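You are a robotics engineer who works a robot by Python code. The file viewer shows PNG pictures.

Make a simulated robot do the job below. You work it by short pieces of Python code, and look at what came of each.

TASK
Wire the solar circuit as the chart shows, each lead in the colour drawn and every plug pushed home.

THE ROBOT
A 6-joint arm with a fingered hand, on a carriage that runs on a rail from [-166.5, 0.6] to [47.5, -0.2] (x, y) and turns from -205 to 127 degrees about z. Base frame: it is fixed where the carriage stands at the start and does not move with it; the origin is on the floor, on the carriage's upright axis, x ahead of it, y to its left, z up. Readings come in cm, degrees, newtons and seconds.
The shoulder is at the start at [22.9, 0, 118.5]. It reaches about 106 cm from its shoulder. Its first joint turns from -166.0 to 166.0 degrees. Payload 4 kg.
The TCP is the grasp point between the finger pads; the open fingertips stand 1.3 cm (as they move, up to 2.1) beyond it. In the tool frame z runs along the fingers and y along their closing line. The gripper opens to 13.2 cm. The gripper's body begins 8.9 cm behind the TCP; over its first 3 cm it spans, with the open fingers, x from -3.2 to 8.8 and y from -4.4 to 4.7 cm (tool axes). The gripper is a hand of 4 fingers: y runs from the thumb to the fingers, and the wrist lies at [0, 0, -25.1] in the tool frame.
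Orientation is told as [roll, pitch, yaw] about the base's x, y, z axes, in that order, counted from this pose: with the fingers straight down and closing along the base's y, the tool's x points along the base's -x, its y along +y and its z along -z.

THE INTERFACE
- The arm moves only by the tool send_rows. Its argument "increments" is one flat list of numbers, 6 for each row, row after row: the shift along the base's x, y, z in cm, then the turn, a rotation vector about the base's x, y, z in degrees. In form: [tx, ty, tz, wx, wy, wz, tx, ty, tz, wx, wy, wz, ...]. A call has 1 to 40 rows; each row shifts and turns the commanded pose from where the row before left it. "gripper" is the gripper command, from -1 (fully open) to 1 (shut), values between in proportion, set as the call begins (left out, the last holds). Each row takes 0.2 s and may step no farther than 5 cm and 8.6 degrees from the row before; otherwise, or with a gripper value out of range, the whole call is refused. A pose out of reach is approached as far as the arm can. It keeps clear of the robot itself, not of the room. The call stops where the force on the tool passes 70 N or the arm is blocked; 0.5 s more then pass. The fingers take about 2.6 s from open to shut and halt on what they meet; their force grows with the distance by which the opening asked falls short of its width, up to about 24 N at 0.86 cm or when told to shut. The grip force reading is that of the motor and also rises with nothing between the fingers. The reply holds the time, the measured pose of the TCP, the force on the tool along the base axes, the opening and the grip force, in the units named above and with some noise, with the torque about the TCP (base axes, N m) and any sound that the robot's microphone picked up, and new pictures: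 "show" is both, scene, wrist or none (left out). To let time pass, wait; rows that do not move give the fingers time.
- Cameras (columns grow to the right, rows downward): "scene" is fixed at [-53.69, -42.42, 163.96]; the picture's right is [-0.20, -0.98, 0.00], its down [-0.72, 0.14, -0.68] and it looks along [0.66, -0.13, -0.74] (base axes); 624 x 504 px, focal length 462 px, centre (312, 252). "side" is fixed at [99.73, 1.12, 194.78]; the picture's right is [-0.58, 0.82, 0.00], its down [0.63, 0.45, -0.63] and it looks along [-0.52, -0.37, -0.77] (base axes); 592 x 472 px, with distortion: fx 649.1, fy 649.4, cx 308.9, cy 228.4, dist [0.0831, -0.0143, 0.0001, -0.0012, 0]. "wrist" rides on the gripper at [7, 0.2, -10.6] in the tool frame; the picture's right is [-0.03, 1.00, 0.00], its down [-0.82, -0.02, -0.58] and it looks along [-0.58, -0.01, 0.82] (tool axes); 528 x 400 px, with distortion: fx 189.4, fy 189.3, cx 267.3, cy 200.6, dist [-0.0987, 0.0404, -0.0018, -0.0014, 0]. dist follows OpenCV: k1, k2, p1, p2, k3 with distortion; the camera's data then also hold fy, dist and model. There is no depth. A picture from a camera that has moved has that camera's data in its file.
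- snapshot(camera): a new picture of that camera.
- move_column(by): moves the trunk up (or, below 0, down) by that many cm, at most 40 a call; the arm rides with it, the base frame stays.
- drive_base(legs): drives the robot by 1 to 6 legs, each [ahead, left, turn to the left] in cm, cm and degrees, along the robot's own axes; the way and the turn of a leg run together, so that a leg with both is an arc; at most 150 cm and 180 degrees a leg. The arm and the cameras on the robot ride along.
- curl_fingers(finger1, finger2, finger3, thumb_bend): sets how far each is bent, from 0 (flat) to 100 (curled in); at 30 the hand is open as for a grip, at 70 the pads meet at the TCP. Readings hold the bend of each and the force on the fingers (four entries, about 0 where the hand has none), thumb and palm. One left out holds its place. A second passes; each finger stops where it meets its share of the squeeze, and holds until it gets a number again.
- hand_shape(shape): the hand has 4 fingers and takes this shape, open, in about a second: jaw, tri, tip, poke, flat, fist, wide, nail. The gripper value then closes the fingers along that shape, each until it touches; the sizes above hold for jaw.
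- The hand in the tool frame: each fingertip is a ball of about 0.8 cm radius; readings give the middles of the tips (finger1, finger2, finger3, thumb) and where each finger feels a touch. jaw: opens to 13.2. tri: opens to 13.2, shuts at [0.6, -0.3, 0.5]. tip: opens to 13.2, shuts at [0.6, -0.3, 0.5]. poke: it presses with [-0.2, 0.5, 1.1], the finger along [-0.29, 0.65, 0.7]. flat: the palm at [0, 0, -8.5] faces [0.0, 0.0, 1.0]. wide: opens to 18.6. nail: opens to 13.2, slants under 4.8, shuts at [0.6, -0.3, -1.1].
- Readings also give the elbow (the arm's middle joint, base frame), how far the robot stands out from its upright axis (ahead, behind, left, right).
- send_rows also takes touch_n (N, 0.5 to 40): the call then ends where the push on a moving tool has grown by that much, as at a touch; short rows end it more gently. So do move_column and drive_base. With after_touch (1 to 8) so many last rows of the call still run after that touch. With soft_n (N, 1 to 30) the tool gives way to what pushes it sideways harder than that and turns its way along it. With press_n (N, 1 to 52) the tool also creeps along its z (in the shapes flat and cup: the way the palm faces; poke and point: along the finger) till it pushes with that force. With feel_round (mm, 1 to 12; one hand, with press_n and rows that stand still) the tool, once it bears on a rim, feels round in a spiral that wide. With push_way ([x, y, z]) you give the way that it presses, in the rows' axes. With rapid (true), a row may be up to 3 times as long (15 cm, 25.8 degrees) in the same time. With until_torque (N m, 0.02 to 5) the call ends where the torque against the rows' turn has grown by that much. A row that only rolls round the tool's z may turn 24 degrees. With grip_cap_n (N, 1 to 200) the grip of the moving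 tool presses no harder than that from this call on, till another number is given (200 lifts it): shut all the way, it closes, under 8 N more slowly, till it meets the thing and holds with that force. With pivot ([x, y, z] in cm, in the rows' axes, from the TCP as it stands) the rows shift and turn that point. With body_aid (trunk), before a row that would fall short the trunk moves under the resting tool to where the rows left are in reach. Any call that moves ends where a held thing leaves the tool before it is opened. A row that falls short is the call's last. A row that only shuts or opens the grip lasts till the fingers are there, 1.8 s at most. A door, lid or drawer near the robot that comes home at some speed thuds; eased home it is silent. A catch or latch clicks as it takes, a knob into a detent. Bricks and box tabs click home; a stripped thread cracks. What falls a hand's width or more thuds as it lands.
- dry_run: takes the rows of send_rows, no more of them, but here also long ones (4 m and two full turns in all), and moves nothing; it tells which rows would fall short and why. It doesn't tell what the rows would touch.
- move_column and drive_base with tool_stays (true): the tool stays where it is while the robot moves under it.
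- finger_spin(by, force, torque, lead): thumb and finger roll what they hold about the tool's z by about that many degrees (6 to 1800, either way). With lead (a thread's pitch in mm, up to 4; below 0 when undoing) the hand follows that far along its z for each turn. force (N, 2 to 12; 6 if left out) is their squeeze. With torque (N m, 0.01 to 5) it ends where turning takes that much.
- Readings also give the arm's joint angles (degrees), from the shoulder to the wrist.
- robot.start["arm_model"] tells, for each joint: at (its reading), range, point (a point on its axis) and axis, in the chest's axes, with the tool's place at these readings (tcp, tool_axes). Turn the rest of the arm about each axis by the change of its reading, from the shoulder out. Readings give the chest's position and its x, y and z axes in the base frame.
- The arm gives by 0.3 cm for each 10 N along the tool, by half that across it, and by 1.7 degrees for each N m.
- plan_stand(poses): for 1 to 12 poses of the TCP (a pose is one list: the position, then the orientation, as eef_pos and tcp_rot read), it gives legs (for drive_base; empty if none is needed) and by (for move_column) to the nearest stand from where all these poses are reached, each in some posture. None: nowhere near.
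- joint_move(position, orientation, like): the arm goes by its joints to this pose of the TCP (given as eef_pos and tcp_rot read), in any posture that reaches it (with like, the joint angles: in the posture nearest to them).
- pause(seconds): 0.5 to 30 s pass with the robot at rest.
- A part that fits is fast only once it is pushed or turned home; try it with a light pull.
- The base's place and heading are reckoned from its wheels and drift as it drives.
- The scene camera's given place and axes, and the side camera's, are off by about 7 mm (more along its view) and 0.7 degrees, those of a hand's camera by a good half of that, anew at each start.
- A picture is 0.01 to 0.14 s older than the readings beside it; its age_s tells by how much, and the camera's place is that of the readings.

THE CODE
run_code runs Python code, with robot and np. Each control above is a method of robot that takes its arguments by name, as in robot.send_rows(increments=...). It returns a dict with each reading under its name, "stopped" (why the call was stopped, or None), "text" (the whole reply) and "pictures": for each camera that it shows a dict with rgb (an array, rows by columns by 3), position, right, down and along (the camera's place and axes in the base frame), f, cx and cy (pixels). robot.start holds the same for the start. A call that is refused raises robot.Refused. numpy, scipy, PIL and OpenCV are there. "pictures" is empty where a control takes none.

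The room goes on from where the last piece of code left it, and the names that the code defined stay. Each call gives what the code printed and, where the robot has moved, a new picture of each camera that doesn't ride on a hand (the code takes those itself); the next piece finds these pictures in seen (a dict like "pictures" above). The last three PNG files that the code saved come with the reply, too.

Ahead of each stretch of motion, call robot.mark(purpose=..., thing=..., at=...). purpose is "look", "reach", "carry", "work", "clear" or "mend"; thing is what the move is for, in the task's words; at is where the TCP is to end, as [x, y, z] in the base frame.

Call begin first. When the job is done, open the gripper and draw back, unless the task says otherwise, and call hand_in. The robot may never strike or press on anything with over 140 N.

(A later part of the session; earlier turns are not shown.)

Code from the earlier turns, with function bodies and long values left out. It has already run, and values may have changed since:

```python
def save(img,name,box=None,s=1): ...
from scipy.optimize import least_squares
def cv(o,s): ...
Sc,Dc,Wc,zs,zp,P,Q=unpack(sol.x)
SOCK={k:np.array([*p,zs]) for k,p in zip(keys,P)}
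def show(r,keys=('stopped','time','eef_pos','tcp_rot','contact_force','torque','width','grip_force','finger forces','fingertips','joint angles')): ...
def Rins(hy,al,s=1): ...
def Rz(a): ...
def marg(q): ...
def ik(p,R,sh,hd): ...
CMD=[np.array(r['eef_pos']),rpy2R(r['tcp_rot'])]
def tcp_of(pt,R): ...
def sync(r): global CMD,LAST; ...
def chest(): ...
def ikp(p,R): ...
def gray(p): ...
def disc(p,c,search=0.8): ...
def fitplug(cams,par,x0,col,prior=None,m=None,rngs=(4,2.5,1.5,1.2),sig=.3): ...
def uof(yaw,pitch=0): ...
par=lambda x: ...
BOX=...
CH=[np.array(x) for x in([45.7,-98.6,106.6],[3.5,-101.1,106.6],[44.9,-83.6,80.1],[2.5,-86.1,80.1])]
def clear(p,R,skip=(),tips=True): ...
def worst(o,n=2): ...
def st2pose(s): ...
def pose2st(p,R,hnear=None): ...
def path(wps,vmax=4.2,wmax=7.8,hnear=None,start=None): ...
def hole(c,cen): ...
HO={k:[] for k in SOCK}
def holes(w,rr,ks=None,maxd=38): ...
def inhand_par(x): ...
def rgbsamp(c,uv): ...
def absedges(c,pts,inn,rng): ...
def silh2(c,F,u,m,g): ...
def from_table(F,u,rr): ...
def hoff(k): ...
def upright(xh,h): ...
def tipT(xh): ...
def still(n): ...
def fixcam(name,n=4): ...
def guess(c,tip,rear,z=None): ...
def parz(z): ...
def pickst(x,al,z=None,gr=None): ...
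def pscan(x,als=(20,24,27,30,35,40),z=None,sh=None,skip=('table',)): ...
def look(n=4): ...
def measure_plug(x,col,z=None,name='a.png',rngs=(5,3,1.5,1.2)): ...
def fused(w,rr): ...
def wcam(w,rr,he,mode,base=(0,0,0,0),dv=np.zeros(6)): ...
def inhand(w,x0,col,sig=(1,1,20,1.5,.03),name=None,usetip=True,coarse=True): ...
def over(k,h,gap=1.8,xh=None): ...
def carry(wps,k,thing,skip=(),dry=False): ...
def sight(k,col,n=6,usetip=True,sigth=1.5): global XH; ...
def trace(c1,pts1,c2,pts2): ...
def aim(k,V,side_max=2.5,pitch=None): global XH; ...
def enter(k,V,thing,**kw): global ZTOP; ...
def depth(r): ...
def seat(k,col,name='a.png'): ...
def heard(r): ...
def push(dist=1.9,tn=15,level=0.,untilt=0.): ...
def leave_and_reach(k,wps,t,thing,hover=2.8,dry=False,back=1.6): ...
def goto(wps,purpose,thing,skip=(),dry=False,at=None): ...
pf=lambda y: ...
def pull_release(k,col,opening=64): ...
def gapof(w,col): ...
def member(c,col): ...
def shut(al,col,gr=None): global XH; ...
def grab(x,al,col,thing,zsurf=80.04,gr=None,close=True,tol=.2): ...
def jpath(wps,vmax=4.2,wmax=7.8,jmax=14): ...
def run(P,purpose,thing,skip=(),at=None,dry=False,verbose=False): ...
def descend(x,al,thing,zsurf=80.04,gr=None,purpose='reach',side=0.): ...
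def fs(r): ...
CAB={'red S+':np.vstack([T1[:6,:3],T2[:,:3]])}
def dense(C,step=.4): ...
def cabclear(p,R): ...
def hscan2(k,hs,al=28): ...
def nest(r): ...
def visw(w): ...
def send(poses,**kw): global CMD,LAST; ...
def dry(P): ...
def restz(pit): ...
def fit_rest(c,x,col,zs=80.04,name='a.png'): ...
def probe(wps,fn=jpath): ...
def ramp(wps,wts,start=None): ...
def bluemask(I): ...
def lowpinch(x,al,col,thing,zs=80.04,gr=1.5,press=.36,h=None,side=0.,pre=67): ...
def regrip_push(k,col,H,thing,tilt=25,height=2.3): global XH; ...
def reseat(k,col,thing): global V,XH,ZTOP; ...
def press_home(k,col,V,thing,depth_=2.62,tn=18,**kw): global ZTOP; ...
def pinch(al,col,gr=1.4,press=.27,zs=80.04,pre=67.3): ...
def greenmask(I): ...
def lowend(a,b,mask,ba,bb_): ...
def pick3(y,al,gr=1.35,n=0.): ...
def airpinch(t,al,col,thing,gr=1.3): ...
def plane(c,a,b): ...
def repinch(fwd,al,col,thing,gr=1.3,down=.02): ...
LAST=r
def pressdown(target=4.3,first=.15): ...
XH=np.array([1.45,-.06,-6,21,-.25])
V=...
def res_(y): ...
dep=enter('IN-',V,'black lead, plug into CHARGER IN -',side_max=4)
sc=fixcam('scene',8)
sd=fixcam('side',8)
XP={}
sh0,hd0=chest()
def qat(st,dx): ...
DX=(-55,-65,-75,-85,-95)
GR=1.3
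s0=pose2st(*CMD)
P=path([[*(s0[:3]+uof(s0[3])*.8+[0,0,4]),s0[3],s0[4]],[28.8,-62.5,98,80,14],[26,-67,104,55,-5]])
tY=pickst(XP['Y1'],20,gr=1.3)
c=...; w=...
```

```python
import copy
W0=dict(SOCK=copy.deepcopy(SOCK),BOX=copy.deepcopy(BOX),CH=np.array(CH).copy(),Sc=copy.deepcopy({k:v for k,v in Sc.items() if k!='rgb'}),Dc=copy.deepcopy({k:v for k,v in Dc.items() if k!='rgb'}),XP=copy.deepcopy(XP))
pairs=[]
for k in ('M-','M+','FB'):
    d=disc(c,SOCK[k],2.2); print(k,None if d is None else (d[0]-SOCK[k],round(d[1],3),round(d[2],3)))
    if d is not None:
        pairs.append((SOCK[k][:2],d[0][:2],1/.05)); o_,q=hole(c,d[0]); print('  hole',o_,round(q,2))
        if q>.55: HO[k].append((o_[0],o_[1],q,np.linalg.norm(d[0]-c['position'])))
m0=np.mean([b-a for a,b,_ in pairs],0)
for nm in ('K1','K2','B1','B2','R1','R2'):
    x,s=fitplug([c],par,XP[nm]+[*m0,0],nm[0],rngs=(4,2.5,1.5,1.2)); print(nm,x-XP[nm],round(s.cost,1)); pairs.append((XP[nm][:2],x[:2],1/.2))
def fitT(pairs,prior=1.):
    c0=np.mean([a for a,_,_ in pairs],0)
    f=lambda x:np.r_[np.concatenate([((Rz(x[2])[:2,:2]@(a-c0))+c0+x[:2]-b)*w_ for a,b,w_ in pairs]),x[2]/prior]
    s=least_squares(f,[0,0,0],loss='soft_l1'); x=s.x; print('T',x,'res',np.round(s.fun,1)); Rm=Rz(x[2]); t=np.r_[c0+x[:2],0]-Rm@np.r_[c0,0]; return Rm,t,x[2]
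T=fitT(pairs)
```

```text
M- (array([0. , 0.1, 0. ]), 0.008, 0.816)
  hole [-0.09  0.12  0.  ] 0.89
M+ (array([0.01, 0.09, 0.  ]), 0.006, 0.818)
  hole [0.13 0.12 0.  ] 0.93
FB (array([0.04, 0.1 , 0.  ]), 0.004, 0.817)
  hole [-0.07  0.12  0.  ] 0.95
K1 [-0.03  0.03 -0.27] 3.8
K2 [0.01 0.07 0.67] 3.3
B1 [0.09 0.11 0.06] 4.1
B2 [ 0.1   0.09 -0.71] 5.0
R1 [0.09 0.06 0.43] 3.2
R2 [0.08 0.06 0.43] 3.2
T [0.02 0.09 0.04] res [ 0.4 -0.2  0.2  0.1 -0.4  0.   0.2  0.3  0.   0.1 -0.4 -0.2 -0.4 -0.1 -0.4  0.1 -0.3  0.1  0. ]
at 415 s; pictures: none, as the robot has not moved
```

```python
r=robot.snapshot(camera='wrist'); print(pose2st(*CMD),LAST['robot x, y, heading'],LAST['bend'])
t=pickst(XP['Y1'],21,gr=1.3); print(t)
P=path([[-14,-76,96,32,-40],[t[0]-.5,t[1]-.1,t[2]+4.2,t[3],t[4]]]); d_=dry(P); print(d_)
if d_==['every row is in reach'] and run(P,'reach','yellow lead 2, first plug',at=st2pose(t)[0]):
    xY=measure_plug(XP['Y1'],'Y'); w,c=look(3); save(w['rgb'],'b.png',None,2); o=fit_rest(c,xY,'Y',80.04,'c.png'); print(XP['Y1'])
```

```text
[-14.15 -66.86 103.96  54.4   -4.8 ] [-53.52, 0.33, -40.9] [2.0, 64.0, 64.0, 0.0]
[-11.66 -81.43  80.84  16.05 -69.  ]
['every row is in reach']
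rows 11 margin 18.0 max step 6.0 min|J5| 88.0 end [ 53  48  76  61  94 -39] [('table', 5.0), ('board', 8.3), ('modules', 9.3)]
{'time': 417.6, 'stopped': None, 'contact_force': [-0.1, 1.1, -0.2], 'grip_force': 0.1, 'joint angles': [53.8, 48.5, 0.0, 75.8, 61.3, 94.2, -39.1]}
plug [-10.42 -81.    16.53] cost 11.4
[(np.float64(10.2), 0, [-10.41, -81.0, 16.49]), (np.float64(10.1), -4, [-10.44, -81.01, 16.46]), (np.float64(11.9), -8, [-10.48, -81.02, 16.43]), (np.float64(17.0), -12, [-10.51, -81.02, 16.45]), (np.float64(21.6), -16, [-10.56, -81.03, 16.81])]
[-10.41 -81.07  16.05]
at 418 s; pictures: scene, side, a.png, b.png, c.png
```

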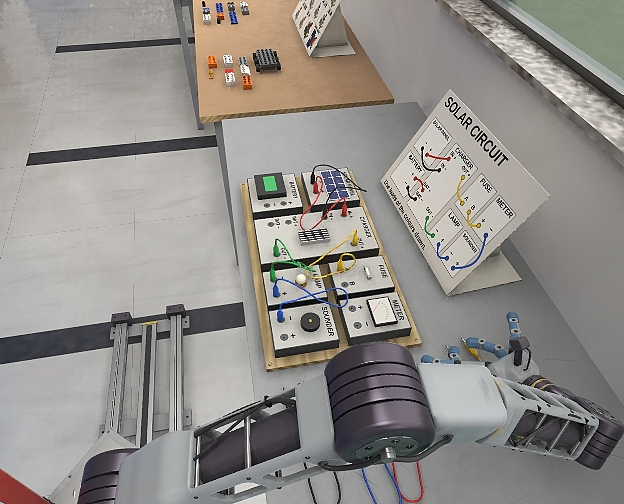

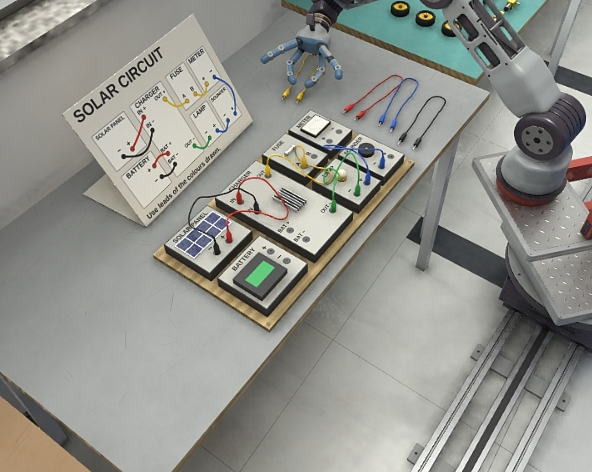

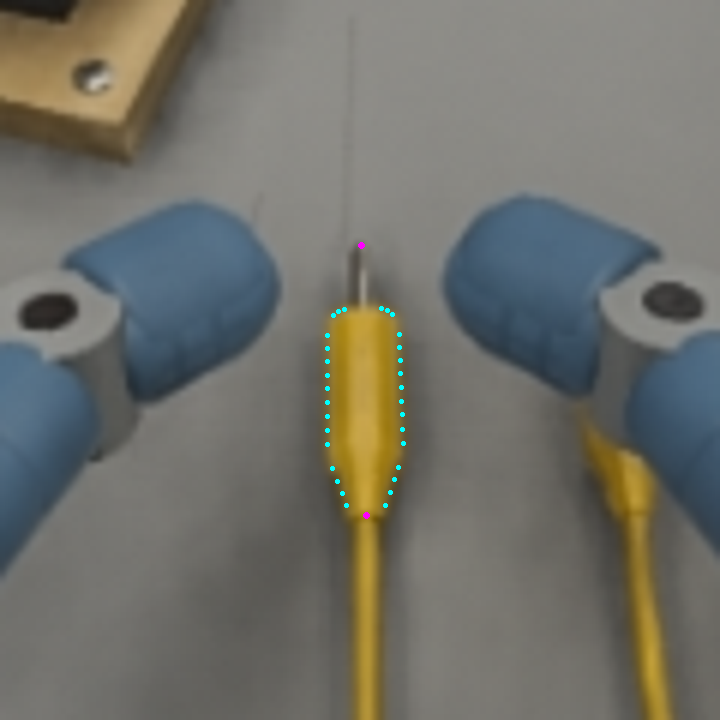

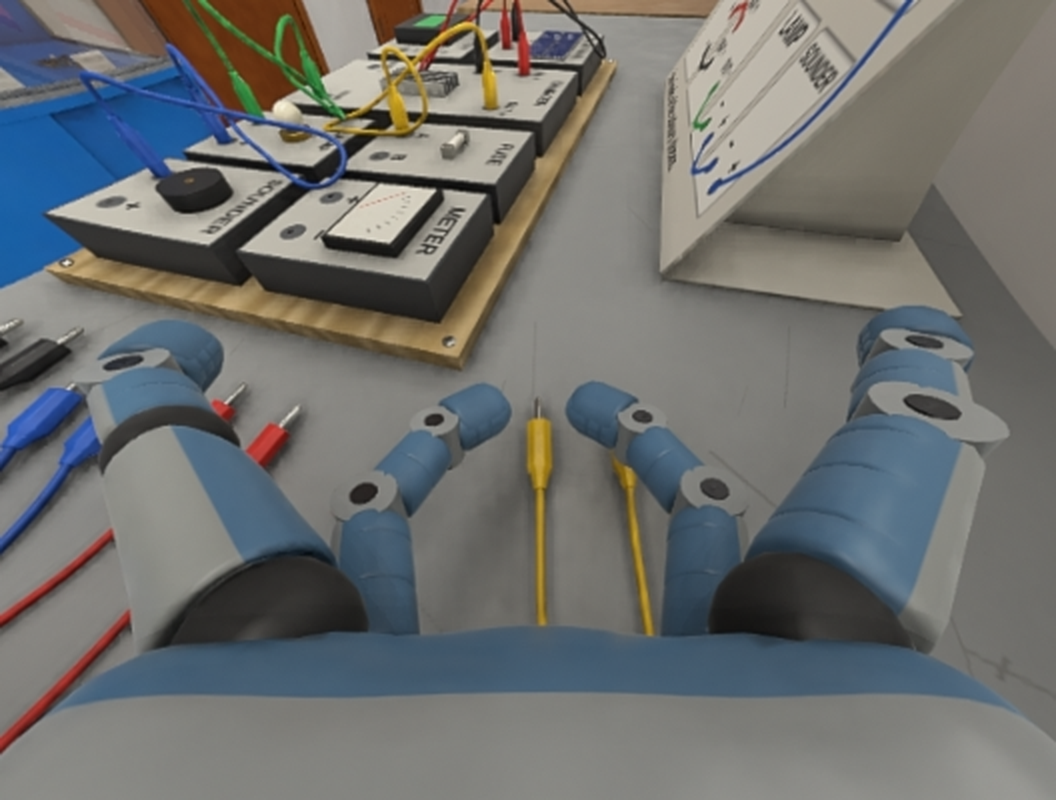

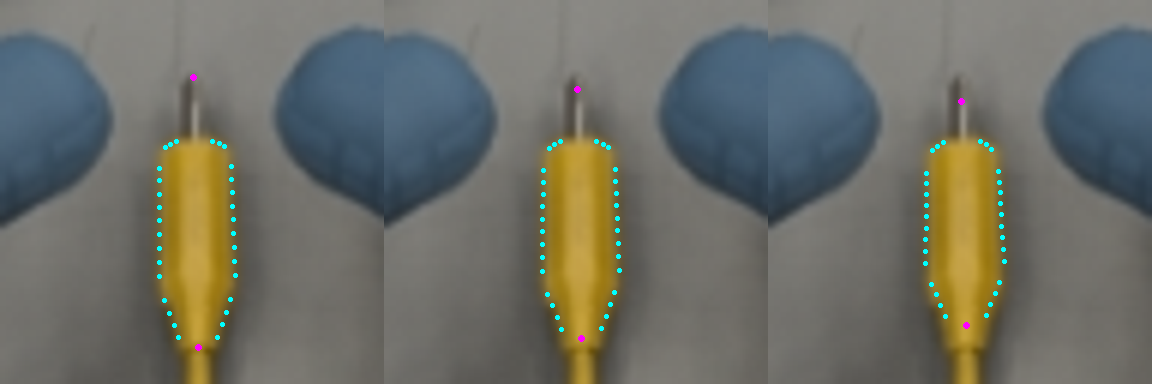

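```python
def where(al,col,lat=0.,gr=1.3):
    w,c=look(2); x,cost,im=inhand(w,[gr,lat,0,al,-.24],col,sig=(1,1,20,.5,.02),name='a.png'); print('plug between the fingers',x,round(cost,1)); return x
def pinch2(al,col,x,gr=1.3,press=.19,pre=67.3,lat=0.):
    s=pose2st(*CMD); fwd=float(np.clip(x[0]-gr,-.4,.45)); fwd=fwd if abs(fwd)>.1 else 0.
    up=.08+(.08 if fwd else 0); p=CMD[0]+uof(s[3])*fwd+CMD[1][:,1]*lat
    r=send([(CMD[0]+[0,0,up],CMD[1])]*(1 if fwd or lat else 0)+[(p+[0,0,up],CMD[1])]*2)
    c0=[CMD[0].copy(),CMD[1].copy()]; r=robot.curl_fingers(finger2=pre,finger3=pre); globals()['LAST']=r; print('light',fs(r))
    d=press+up-.08; r=send([(c0[0]-[0,0,d*i/2],c0[1]) for i in (1,2,2,2)]); f=r['mean force'][2]; print('pressed',r['mean force'],fs(r))
    if f<2.6:
        r=send([(CMD[0]-[0,0,float(np.clip((4.2-f)/30,.05,.13))],CMD[1])]*3); print('pressed',r['mean force'],fs(r))
    XH[3]=al; ok=shut(al,col,gr); print(fs(LAST)); return ok
xY=o[0][2]; AL=20
z_=descend(xY,AL,'yellow lead 2, first plug',80.04,1.3,side=-.3); print(fs(LAST)); w,c=look(1); save(w['rgb'],'b.png',(150,130,390,330),4); xw=where(AL,'Y',.3)
```

```text
touch True pinch over surface 0.75 [0.3, -0.1, 1.4] [0.1, 0.0, 1.1, 0.0, 0.0, 0.1] [None, None, [-2.34, -1.7, 1.34], None]
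(420.8, [0.3, -0.1, 1.4], [0.0, 1.1], [[-1.8, 1.86, 0.45], [-1.75, -1.89, 0.6]], [None, [-2.34, -1.7, 1.34]], [64.0, 64.0])
plug between the fingers [ 1.34  0.23 -0.4  20.15 -0.24] 7.9
at 421 s; pictures: scene, side, b.png, a.png
```

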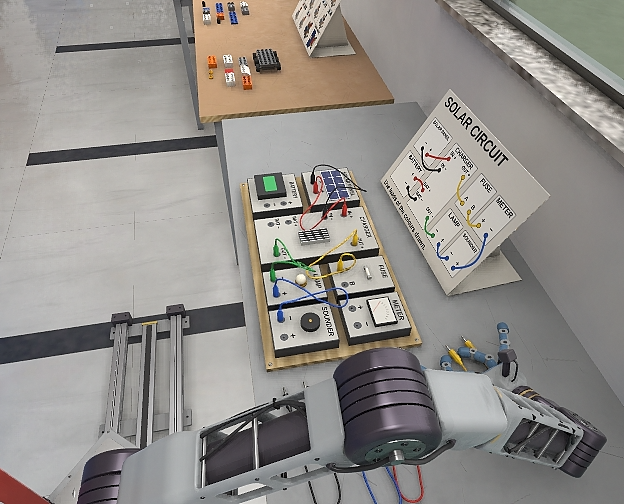

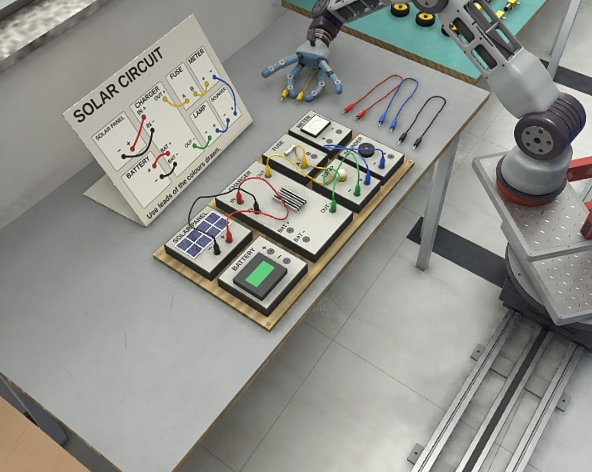

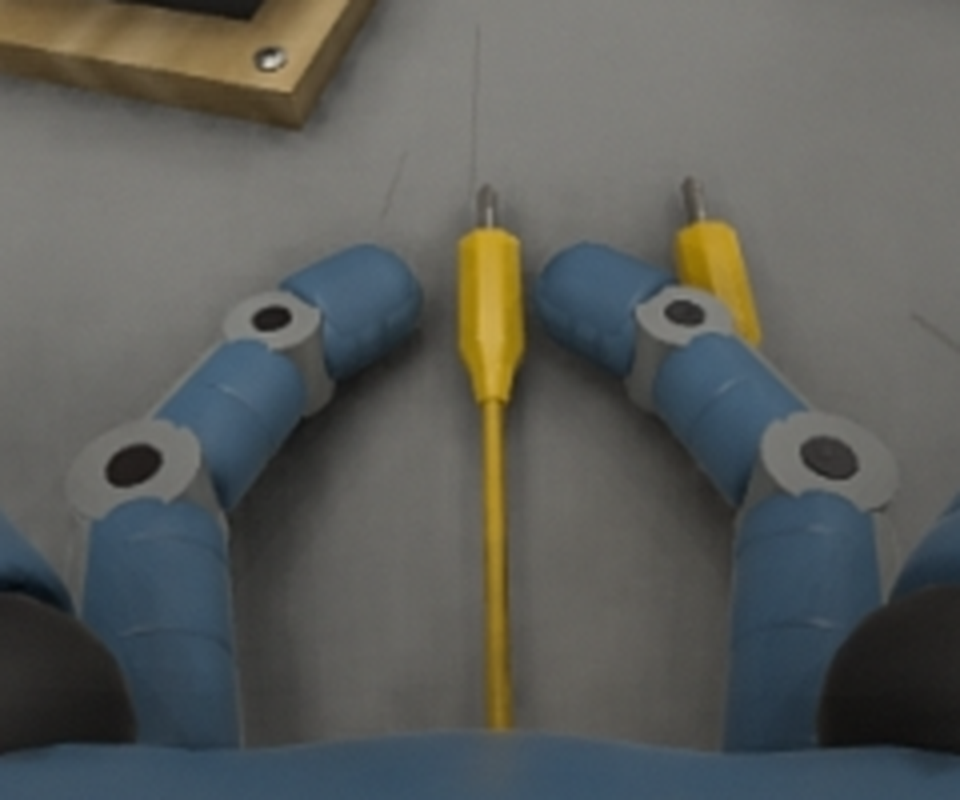

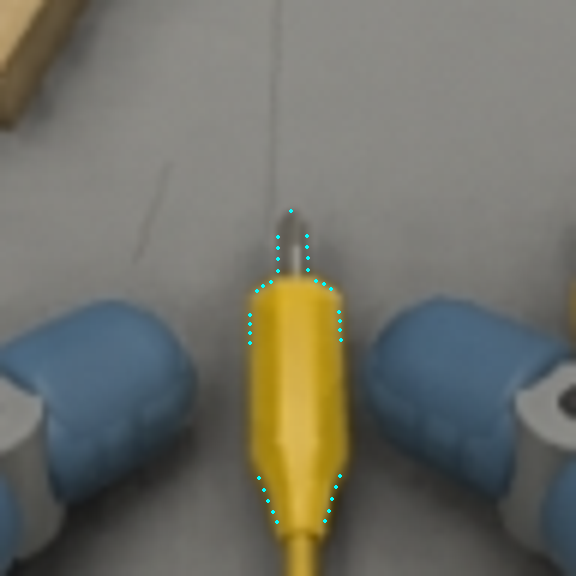

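```python
pinch2(AL,'Y',xw)
sc=fixcam('scene',5); sd=fixcam('side',5); save(sc['rgb'],'b.png',(265,235,375,335),9); save(sd['rgb'],'c.png',(255,125,395,215),8)
```

```text
light (422.4, [0.1, 0.2, -0.4], [0.2, 0.2], [[-1.76, 1.26, 0.44], [-1.77, -1.3, 0.43]], [None, None], [67.0, 67.0])
pressed [0.03, -0.61, 2.79] (423.7, [0.5, -0.5, 3.5], [2.4, 1.6], [[-1.83, 1.31, 0.53], [-1.77, -1.3, 0.43]], [[-2.21, 0.91, 1.11], [-2.21, -1.06, 0.97]], [67.0, 67.0])
[0.0, 7.4, 9.9, 0.0, 0.0, 0.0] [[-1.8, 1.01, 0.38], [-1.77, -1.3, 0.43]] [None, [-1.83, 0.35, 0.38], [-1.93, -0.83, 0.75], None]
in hand [ 1.25 -0.16  2.16 19.87 -0.26] 11.5
(424.6, [1.4, 0.4, 2.6], [7.4, 9.9], [[-1.8, 1.01, 0.38], [-1.77, -1.3, 0.43]], [[-1.83, 0.35, 0.38], [-1.93, -0.83, 0.75]], [69.0, 67.0])
at 425 s; pictures: scene, side, a.png, b.png, c.png
```

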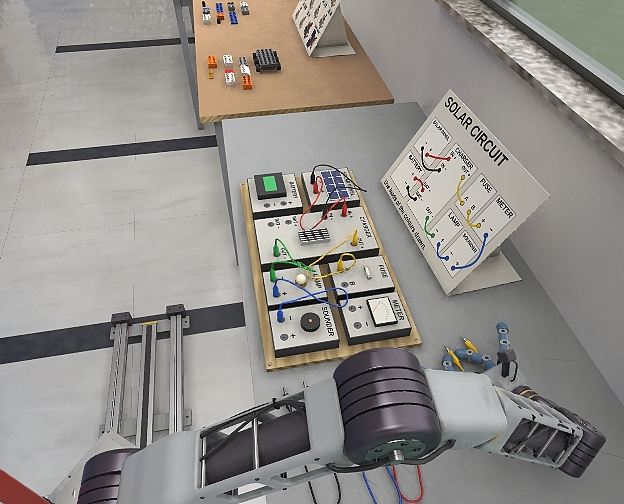

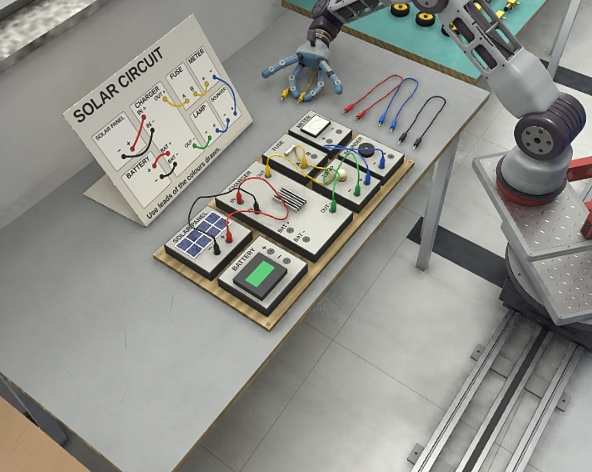

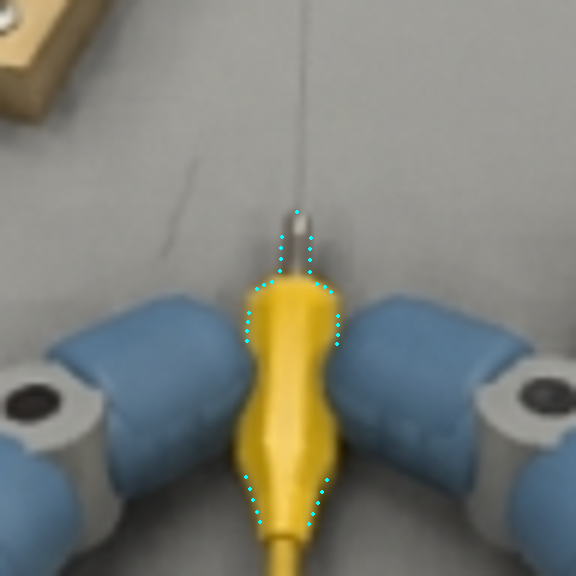

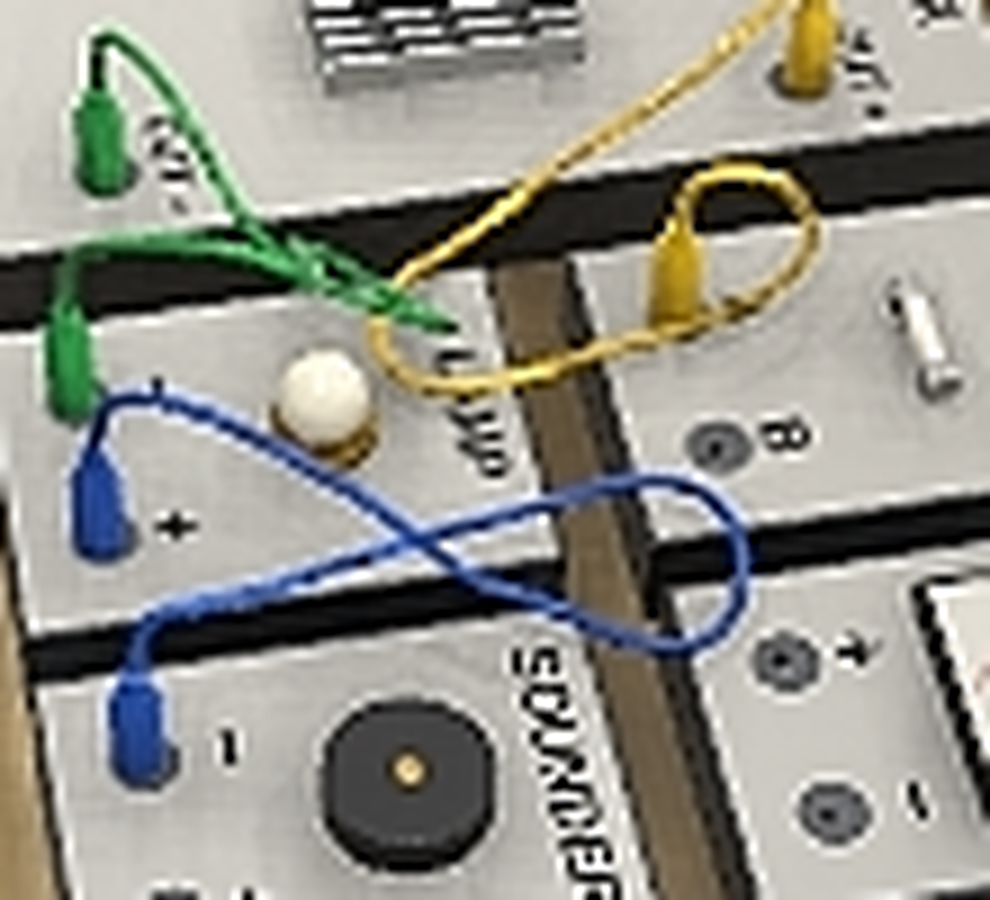

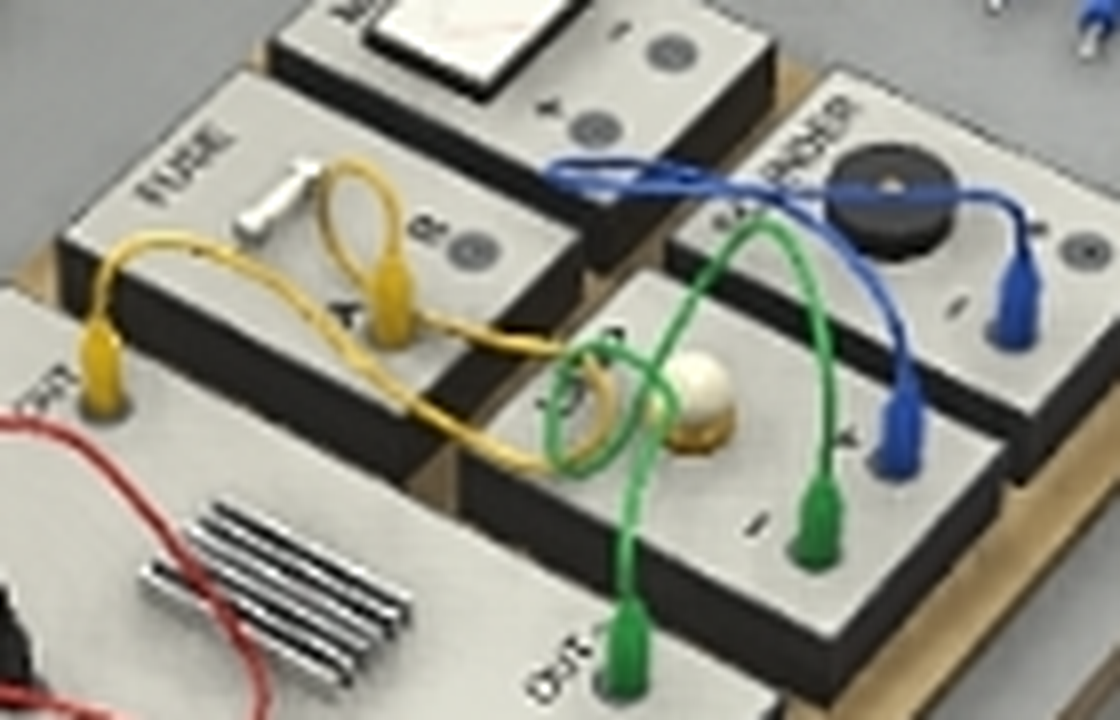

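```python
fs_=cv((265,235),9); fd=cv((255,125),8)
A_=trace(sc,[fs_(*p) for p in [(105,420),(160,400),(240,430),(330,480),(420,540),(520,598),(620,640),(690,648),(740,590)]],sd,[fd(*p) for p in [(902,370),(885,295),(820,225),(740,185),(650,163),(570,163),(545,175)]])
B_=trace(sc,[fs_(*p) for p in [(735,530),(680,484),(560,500),(440,533),(330,565),(220,598),(150,622)]],sd,[fd(*p) for p in [(545,175),(600,186),(740,190),(860,195),(980,195),(1020,230)]])
C_=trace(sc,[fs_(*p) for p in [(682,205),(730,172),(790,182),(815,230),(775,290)]],sd,[fd(*p) for p in [(392,250),(385,195),(350,163),(322,195),(340,260),(375,295)]])
D_=trace(sc,[fs_(*p) for p in [(640,345),(540,372),(450,388),(395,372),(375,330)]],sd,[fd(*p) for p in [(415,315),(480,338),(560,350),(605,385),(600,440),(560,468)]])
E_=trace(sc,[fs_(*p) for p in [(410,275),(500,212),(600,135),(700,62),(770,8)]],sd,[fd(*p) for p in [(560,468),(490,455),(420,410),(340,340),(260,270),(180,240),(120,255)]])
for x in (A_,B_,C_,D_,E_): print(x)
CAB['blue']=np.vstack([[[7.5,-48.2,87.5]],A_[:,:3],B_[:,:3],[[1,-48.2,87.5]]]); CAB['yellow']=np.vstack([[[11.7,-63.3,87.5]],C_[:,:3],D_[:,:3],E_[:,:3]])
red=CAB.pop('red S+')
def hscan3(k,hs,al=20):
    for hy in hs:
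        R=Rins(hy,al); p=tcp_of(SOCK[k]+[0,0,GR],R); q=ikp(p,R); cp=p+R@[7,.2,-10.6]; L=SOCK[k]+np.linspace(0,1,30)[:,None]*(cp+[0,0,3]-SOCK[k]); vis=min(np.linalg.norm(L[:,None]-dense(v)[None],axis=2).min() for v in CAB.values())
        print(k,hy,None if q is None else (np.round(q[[1,2,4,5]]).astype(int),round(marg(q))),worst(clear(p,R,skip=('modules','table','board',k))),{a:b[0] for a,b in cabclear(p,R).items()},'view',round(vis,1))
hscan3('M+',(-40,0,15,80,90,100,120,135,150)); hscan3('FB',(-40,-30,-15,110,120,175))
```

```text
[[  7.67 -48.38  88.6    0.01]
 [  6.92 -49.6   89.96   0.01]
 [  5.99 -51.25  89.62   0.02]
 [  4.76 -53.08  88.89   0.02]
 [  3.64 -55.    87.67   0.04]
 [  2.51 -57.08  86.41   0.  ]
 [  1.79 -59.28  85.15   0.04]
 [  1.72 -61.    84.53   0.01]
 [  2.98 -62.48  84.71   0.02]]
[[  4.39 -62.7   85.15   0.01]
 [  5.15 -61.49  86.25   0.  ]
 [  4.55 -58.45  87.13   0.  ]
 [  3.54 -55.38  87.92   0.02]
 [  2.63 -52.68  88.57   0.03]
 [  1.67 -50.04  89.28   0.04]
 [  1.54 -48.51  89.     0.02]]
[[ 11.93 -63.09  88.28   0.  ]
 [ 11.53 -64.08  89.69   0.  ]
 [ 11.83 -65.67  88.63   0.07]
 [ 11.04 -66.21  87.67   0.02]
 [  9.7  -64.91  87.28   0.  ]]
[[ 10.85 -61.96  84.52   0.02]
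 [ 10.28 -59.31  84.76   0.01]
 [ 10.2  -57.08  84.77   0.02]
 [ 11.76 -56.01  83.76   0.  ]
 [ 12.54 -55.65  84.54   0.01]]
[[ 14.09 -56.86  84.61   0.02]
 [ 14.93 -59.29  85.52   0.01]
 [ 15.45 -61.9   87.27   0.01]
 [ 15.85 -64.47  88.99   0.  ]
 [ 16.62 -66.42  89.78   0.02]]
M+ -40 (array([34, 82, 84, 79]), 31) [('meter', 0.6), ('plug FA', 1.4)] {'blue': -0.1, 'yellow': 0.2} view 1.8
M+ 0 (array([29, 90, 76, 49]), 39) [('meter', 0.4), ('lamp', 1.6)] {'blue': 0.2, 'yellow': 2.4} view 1.2
M+ 15 (array([27, 94, 71, 38]), 44) [('meter', 0.5), ('sounder', 0.7)] {'blue': -0.7, 'yellow': 3.0} view 1.1
M+ 80 (array([ 13, 115,  43, -18]), 32) [('plug FA', 0.7), ('meter', 2.1)] {'blue': 0.3, 'yellow': 0.7} view 1.2
M+ 90 (array([ 12, 117,  39, -30]), 30) [('lamp', 2.3), ('meter', 2.3)] {'blue': 0.1, 'yellow': 0.5} view 1.4
M+ 100 (array([ 10, 119,  35, -45]), 28) [('lamp', 0.9), ('meter', 2.1)] {'blue': -0.1, 'yellow': 0.2} view 1.5
M+ 120 (array([  9, 121,  30, -79]), 26) [('lamp', -0.4), ('meter', 1.5)] {'blue': -0.1, 'yellow': 2.6} view 1.8
M+ 135 (array([   9,  121,   31, -108]), 26) [('meter', 1.0), ('lamp', 2.1)] {'blue': -0.7, 'yellow': 5.3} view 1.9
M+ 150 (array([  10,  119,   34, -133]), 28) [('meter', 0.7), ('sounder', 1.0)] {'blue': -0.2, 'yellow': 7.0} view 1.9
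FB -40 (array([40, 71, 89, 83]), 26) [('plug FA', 1.1), ('meter', 2.2)] {'blue': 1.8, 'yellow': 0.9} view 0.1
FB -30 (array([39, 72, 88, 75]), 27) [('plug FA', 1.7), ('fuse', 1.9)] {'blue': 2.1, 'yellow': 1.1} view 0.3
FB -15 (array([38, 75, 85, 63]), 30) [('fuse', 1.4), ('lamp', 2.3)] {'blue': 1.9, 'yellow': 1.3} view 0.3
FB 110 (array([ 15, 113,  35, -54]), 34) [('plug FA', 0.4), ('lamp', 2.2)] {'blue': 0.7, 'yellow': 0.2} view 1.8
FB 120 (array([ 14, 114,  33, -70]), 33) [('meter', 0.9), ('plug FA', 1.0)] {'blue': 1.0, 'yellow': 0.6} view 1.3
FB 175 (array([  18,  108,   44, -158]), 14) [('meter', 1.0), ('fuse', 1.5)] {'blue': -0.6, 'yellow': 1.7} view 1.3
at 425 s; pictures: none, as the robot has not moved
```

```python
s0=pose2st(*CMD); XH[4]=-.22; tM=over('M+',88,1.5)
P=path([[s0[0]-.3,s0[1]+.3,s0[2]+4,s0[3]+3,s0[4]+7],[-7,-73,94.5,50,-25],[0,-65.5,95,82,12],[tM[0],tM[1]-.1,tM[2]+2,88,tM[4]],tM]); d_=dry(P); print(d_)
if d_==['every row is in reach'] and run(P,'carry','yellow lead 2, plug for METER +'):
    print(fs(LAST),nest(LAST)); V=sight('M+','Y',n=2,sigth=2.5)
```

```text
['every row is in reach']
rows 17 margin 21.0 max step 9.0 min|J5| 44.0 end [  5  10 114 -21  44 -30] [('plug FA', 2.6), ('table', 2.9), ('lamp', 3.7)]
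{'time': 428.4, 'stopped': None, 'contact_force': [-0.1, -0.7, 0.5], 'grip_force': 7.4, 'joint angles': [4.9, 9.7, 0.0, 114.2, -21.1, 44.2, -29.9]}
(428.4, [-0.1, -0.7, 0.5], [7.4, 7.5], [[-1.8, 1.01, 0.38], [-1.77, -1.3, 0.43]], [[-1.81, 0.44, 0.4], [-1.85, -0.71, 0.44]], [69.0, 67.0]) (-0.09, 2.31)
in hand [ 1.25 -0.16  2.16 19.87 -0.22] -> [ 1.25 -0.15  2.71 22.59 -0.22] 5.8 disc (array([-0.01,  0.01,  0.  ]), 0.008, 0.818)
hole [0.09 0.12 0.  ] 0.79 before [[0.13, 0.12, 0.93, 33.66]]
at 428 s; pictures: scene, side, a.png, b.png
```

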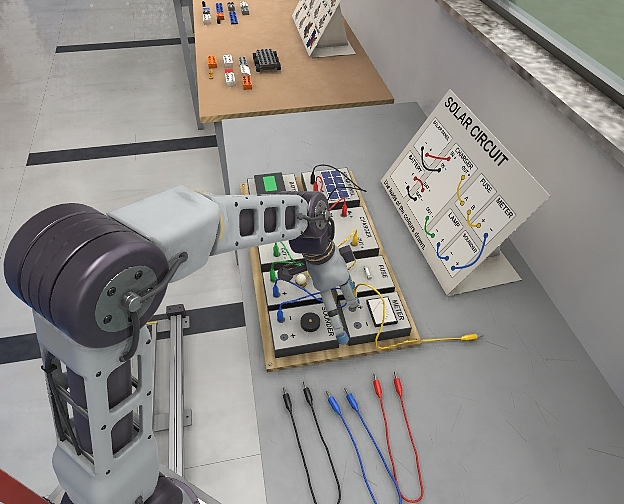

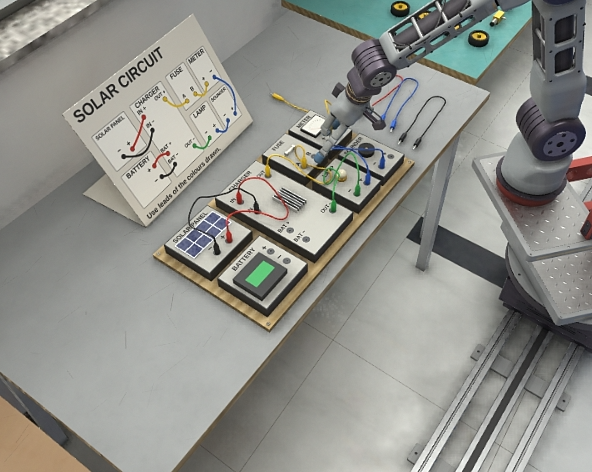

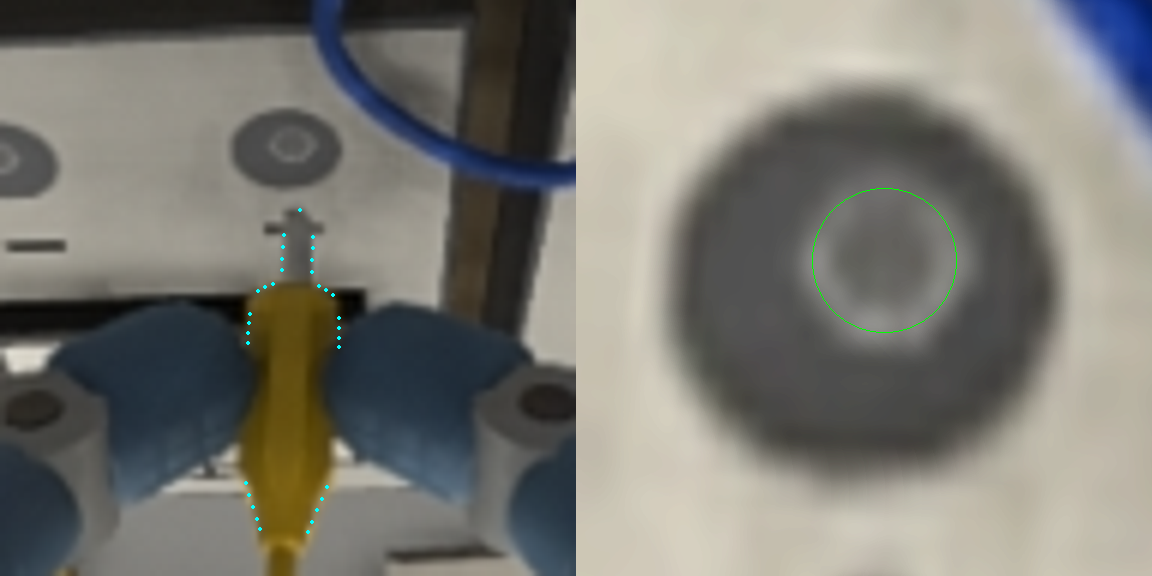

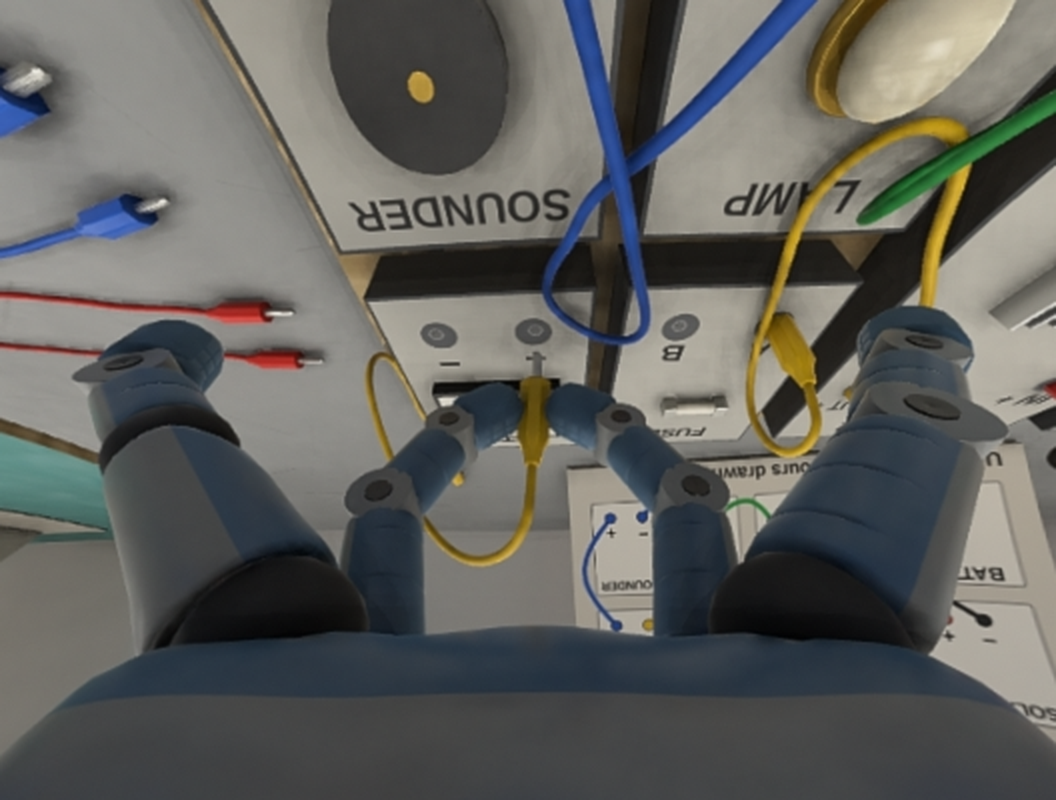

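```python
def plug_in(k,col,V,thing,side_max=3,level=.7,untilt=0.,**kw):
    dep=enter(k,V,thing,side_max=side_max,**kw); print(fs(LAST))
    if dep<=.3:
        w,c=look(2); save(w['rgb'],'b.png',(200,140,340,280),6); print('NOT IN THE HOLE?'); return False
    r=push(2.6-dep,18,level=level,untilt=untilt); print(fs(r)); x2,F=seat(k,col)
    if heard(r) and F[2]<.25: return pull_release(k,col)
    return False
holes(V['w'],V['rr'],['M-','FB'])
ok=plug_in('M+','Y',V,'yellow lead 2, plug into METER +')
sc=fixcam('scene',6); sd=fixcam('side',6); save(sc['rgb'],'b.png',(340,270,500,380),7); save(sd['rgb'],'c.png',(250,70,350,160),9)
```

```text
shift [ 0.02  0.07 -1.48] turn [-2.54  2.5   0.07]
depth 0.67 stopped True F [1.1, -0.2, -1.3] fingers [0.0, 7.7, 7.5, 0.0, 0.1, 0.0] []
(431.2, [1.1, -0.2, -1.3], [7.7, 7.5], [[-1.8, 1.01, 0.38], [-1.77, -1.3, 0.43]], [[-1.73, 0.34, 0.53], [-1.82, -0.71, 0.5]], [69.0, 67.0])
depth 1.9 stopped False F [0.6, -0.1, 14.7] fingers [0.0, 11.7, 10.1, 0.0, 0.1, 0.1] ['heard: snap']
None
(433.2, [0.6, -0.1, 14.7], [11.7, 10.1], [[-1.73, 0.89, 0.24], [-1.83, -1.2, 0.43]], [[-1.77, 0.37, 0.35], [-1.84, -0.76, 0.35]], [70.0, 68.0])
in hand [ 0.97 -0.17  0.82 22.57 -0.23] body front [ 0.19  0.06 -0.  ]
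pull [1.42, 1.51, -2.46] []
pull [0.92, 1.35, -5.02] []
in hand [ 1.29 -0.13  0.84 22.22 -0.23] body front [0.05 0.06 0.04]
released [0.1, 0.0, 0.1, 0.1, 0.0, 0.1]
at 436 s; pictures: scene, side, a.png, b.png, c.png
```

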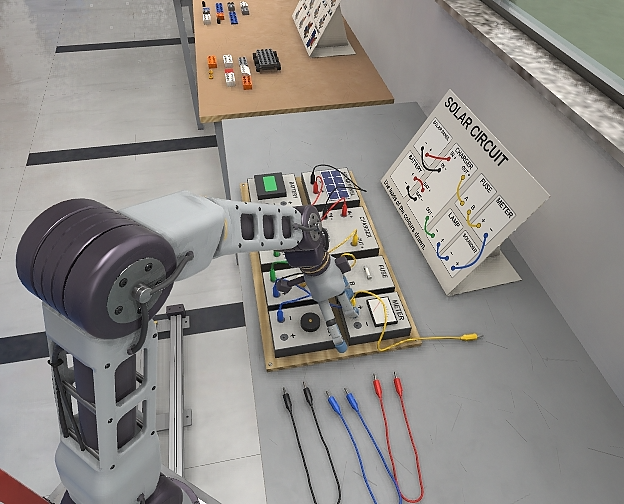

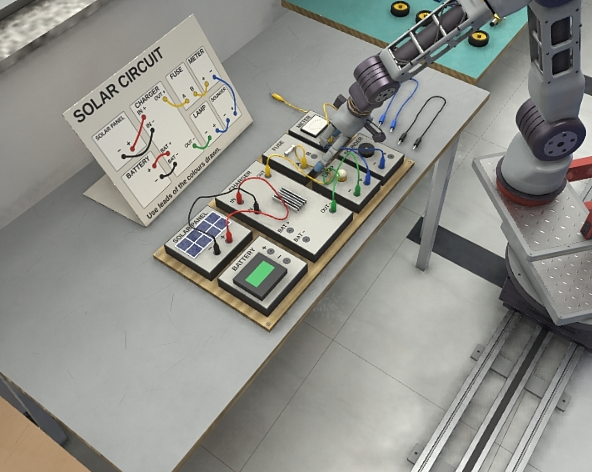

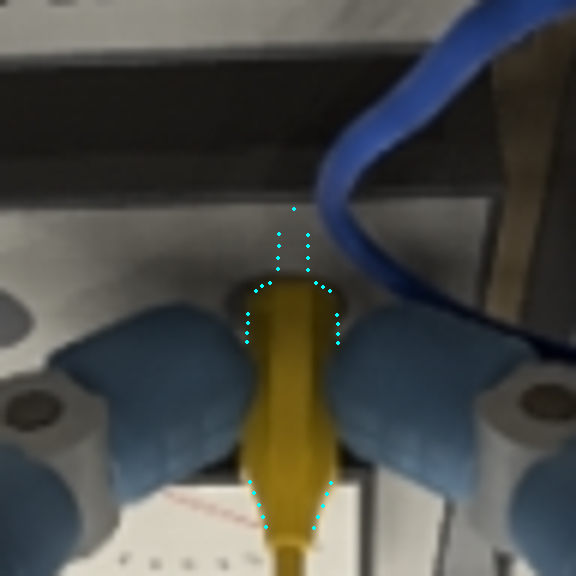

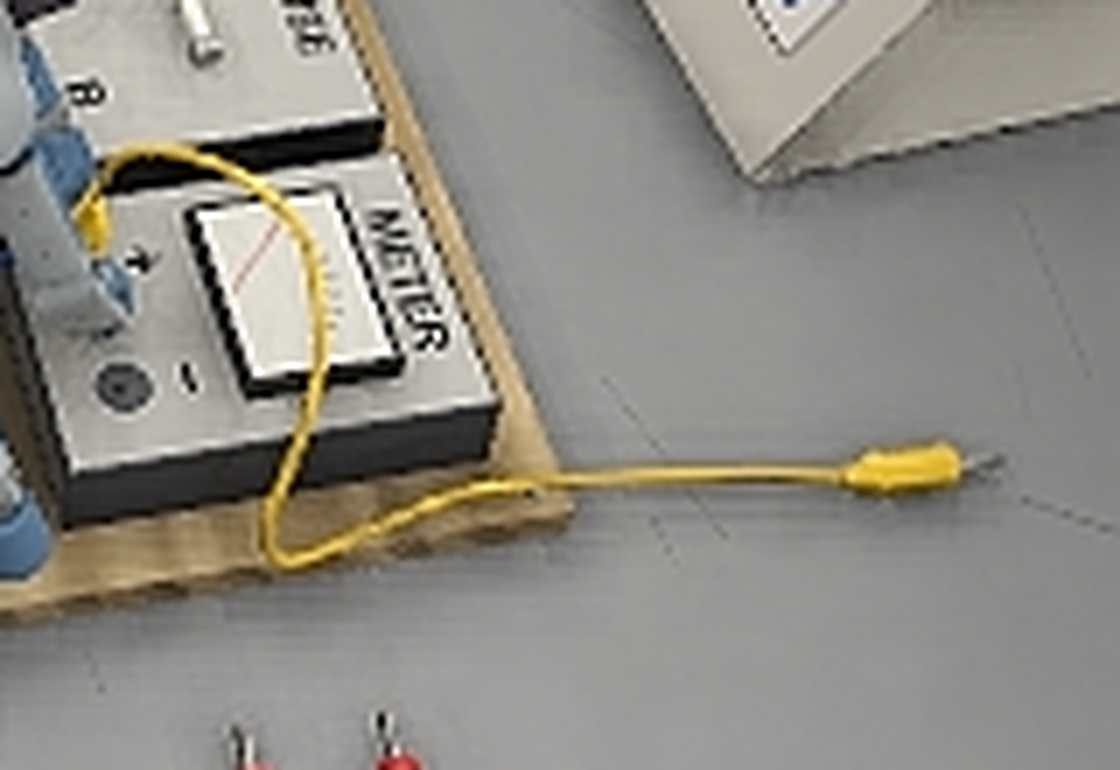

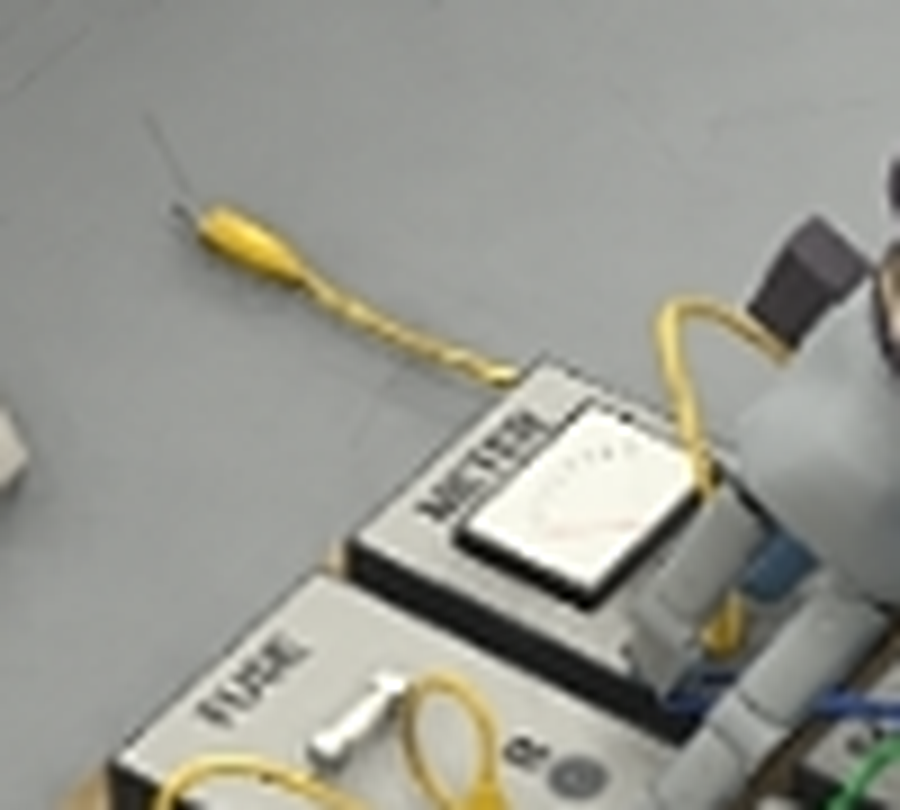

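```python
import inspect
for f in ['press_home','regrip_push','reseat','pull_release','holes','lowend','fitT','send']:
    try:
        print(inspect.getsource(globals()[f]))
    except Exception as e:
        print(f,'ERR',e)
sc=fixcam('scene'); sd=fixcam('side')
save(sc['rgb'],'a.png',(270,130,520,420),4); save(sd['rgb'],'b.png',(90,40,400,330),4)
w,c=look(); save(w['rgb'],'c.png',None,2)
print(pose2st(*CMD))
```

```text
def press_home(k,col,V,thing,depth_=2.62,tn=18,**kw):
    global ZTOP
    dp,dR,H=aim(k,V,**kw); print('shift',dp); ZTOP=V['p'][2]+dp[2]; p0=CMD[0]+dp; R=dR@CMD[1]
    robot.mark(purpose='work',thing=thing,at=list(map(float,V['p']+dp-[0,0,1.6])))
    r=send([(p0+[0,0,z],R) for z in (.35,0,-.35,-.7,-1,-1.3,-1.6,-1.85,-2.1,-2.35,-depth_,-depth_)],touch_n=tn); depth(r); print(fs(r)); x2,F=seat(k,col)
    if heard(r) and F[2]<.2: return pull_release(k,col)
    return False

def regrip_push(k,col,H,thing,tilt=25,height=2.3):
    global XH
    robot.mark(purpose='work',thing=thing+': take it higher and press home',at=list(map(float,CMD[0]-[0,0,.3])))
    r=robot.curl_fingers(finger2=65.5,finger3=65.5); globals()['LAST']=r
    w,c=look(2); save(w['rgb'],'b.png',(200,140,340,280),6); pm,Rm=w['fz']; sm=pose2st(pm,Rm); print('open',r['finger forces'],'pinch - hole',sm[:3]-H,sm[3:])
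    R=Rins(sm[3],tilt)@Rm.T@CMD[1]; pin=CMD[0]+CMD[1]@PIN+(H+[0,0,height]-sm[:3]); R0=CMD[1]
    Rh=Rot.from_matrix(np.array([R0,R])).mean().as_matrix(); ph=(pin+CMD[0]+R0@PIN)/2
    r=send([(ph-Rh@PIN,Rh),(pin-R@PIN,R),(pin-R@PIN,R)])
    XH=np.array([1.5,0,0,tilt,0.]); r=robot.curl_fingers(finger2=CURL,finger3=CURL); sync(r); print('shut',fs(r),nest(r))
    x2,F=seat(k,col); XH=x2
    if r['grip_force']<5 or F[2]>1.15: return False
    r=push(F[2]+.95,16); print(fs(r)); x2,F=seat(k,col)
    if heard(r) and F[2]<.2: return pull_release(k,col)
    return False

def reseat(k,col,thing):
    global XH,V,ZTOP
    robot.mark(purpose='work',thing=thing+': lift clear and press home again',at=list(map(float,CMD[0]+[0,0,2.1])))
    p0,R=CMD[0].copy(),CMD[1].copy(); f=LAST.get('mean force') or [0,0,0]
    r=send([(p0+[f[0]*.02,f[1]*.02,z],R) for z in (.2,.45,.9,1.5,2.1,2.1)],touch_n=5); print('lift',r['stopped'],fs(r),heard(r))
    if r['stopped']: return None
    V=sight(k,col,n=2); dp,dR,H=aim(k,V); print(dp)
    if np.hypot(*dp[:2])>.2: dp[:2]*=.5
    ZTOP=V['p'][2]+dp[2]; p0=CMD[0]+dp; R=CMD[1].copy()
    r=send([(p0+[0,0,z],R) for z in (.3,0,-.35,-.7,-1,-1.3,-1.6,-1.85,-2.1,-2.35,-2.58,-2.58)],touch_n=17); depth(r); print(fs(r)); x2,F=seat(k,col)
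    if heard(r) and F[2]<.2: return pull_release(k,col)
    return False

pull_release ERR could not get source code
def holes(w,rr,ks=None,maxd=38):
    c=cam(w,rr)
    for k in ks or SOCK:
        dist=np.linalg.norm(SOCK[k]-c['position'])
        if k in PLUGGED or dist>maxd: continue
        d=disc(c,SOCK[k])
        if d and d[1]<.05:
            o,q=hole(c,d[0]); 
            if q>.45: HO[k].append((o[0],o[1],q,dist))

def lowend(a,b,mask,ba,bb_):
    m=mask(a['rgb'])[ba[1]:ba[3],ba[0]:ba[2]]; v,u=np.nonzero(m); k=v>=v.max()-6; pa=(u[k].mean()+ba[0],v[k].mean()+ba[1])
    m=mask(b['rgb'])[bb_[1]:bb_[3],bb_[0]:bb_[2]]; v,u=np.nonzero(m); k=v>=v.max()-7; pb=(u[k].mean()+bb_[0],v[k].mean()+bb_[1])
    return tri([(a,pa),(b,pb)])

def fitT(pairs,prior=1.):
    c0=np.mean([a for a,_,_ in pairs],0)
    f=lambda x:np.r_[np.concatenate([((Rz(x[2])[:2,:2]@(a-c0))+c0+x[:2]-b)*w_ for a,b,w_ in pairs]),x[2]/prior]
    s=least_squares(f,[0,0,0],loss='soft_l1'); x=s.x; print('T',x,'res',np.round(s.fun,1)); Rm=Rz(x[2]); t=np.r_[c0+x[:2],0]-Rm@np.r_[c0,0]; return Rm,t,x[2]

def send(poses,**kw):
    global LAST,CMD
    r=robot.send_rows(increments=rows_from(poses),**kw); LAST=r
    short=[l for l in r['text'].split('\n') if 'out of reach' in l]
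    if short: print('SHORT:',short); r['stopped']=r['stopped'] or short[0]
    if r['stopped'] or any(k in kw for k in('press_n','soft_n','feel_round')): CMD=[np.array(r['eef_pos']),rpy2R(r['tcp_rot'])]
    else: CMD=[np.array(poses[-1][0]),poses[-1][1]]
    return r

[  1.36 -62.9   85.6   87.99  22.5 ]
at 436 s; pictures: a.png, b.png, c.png
```

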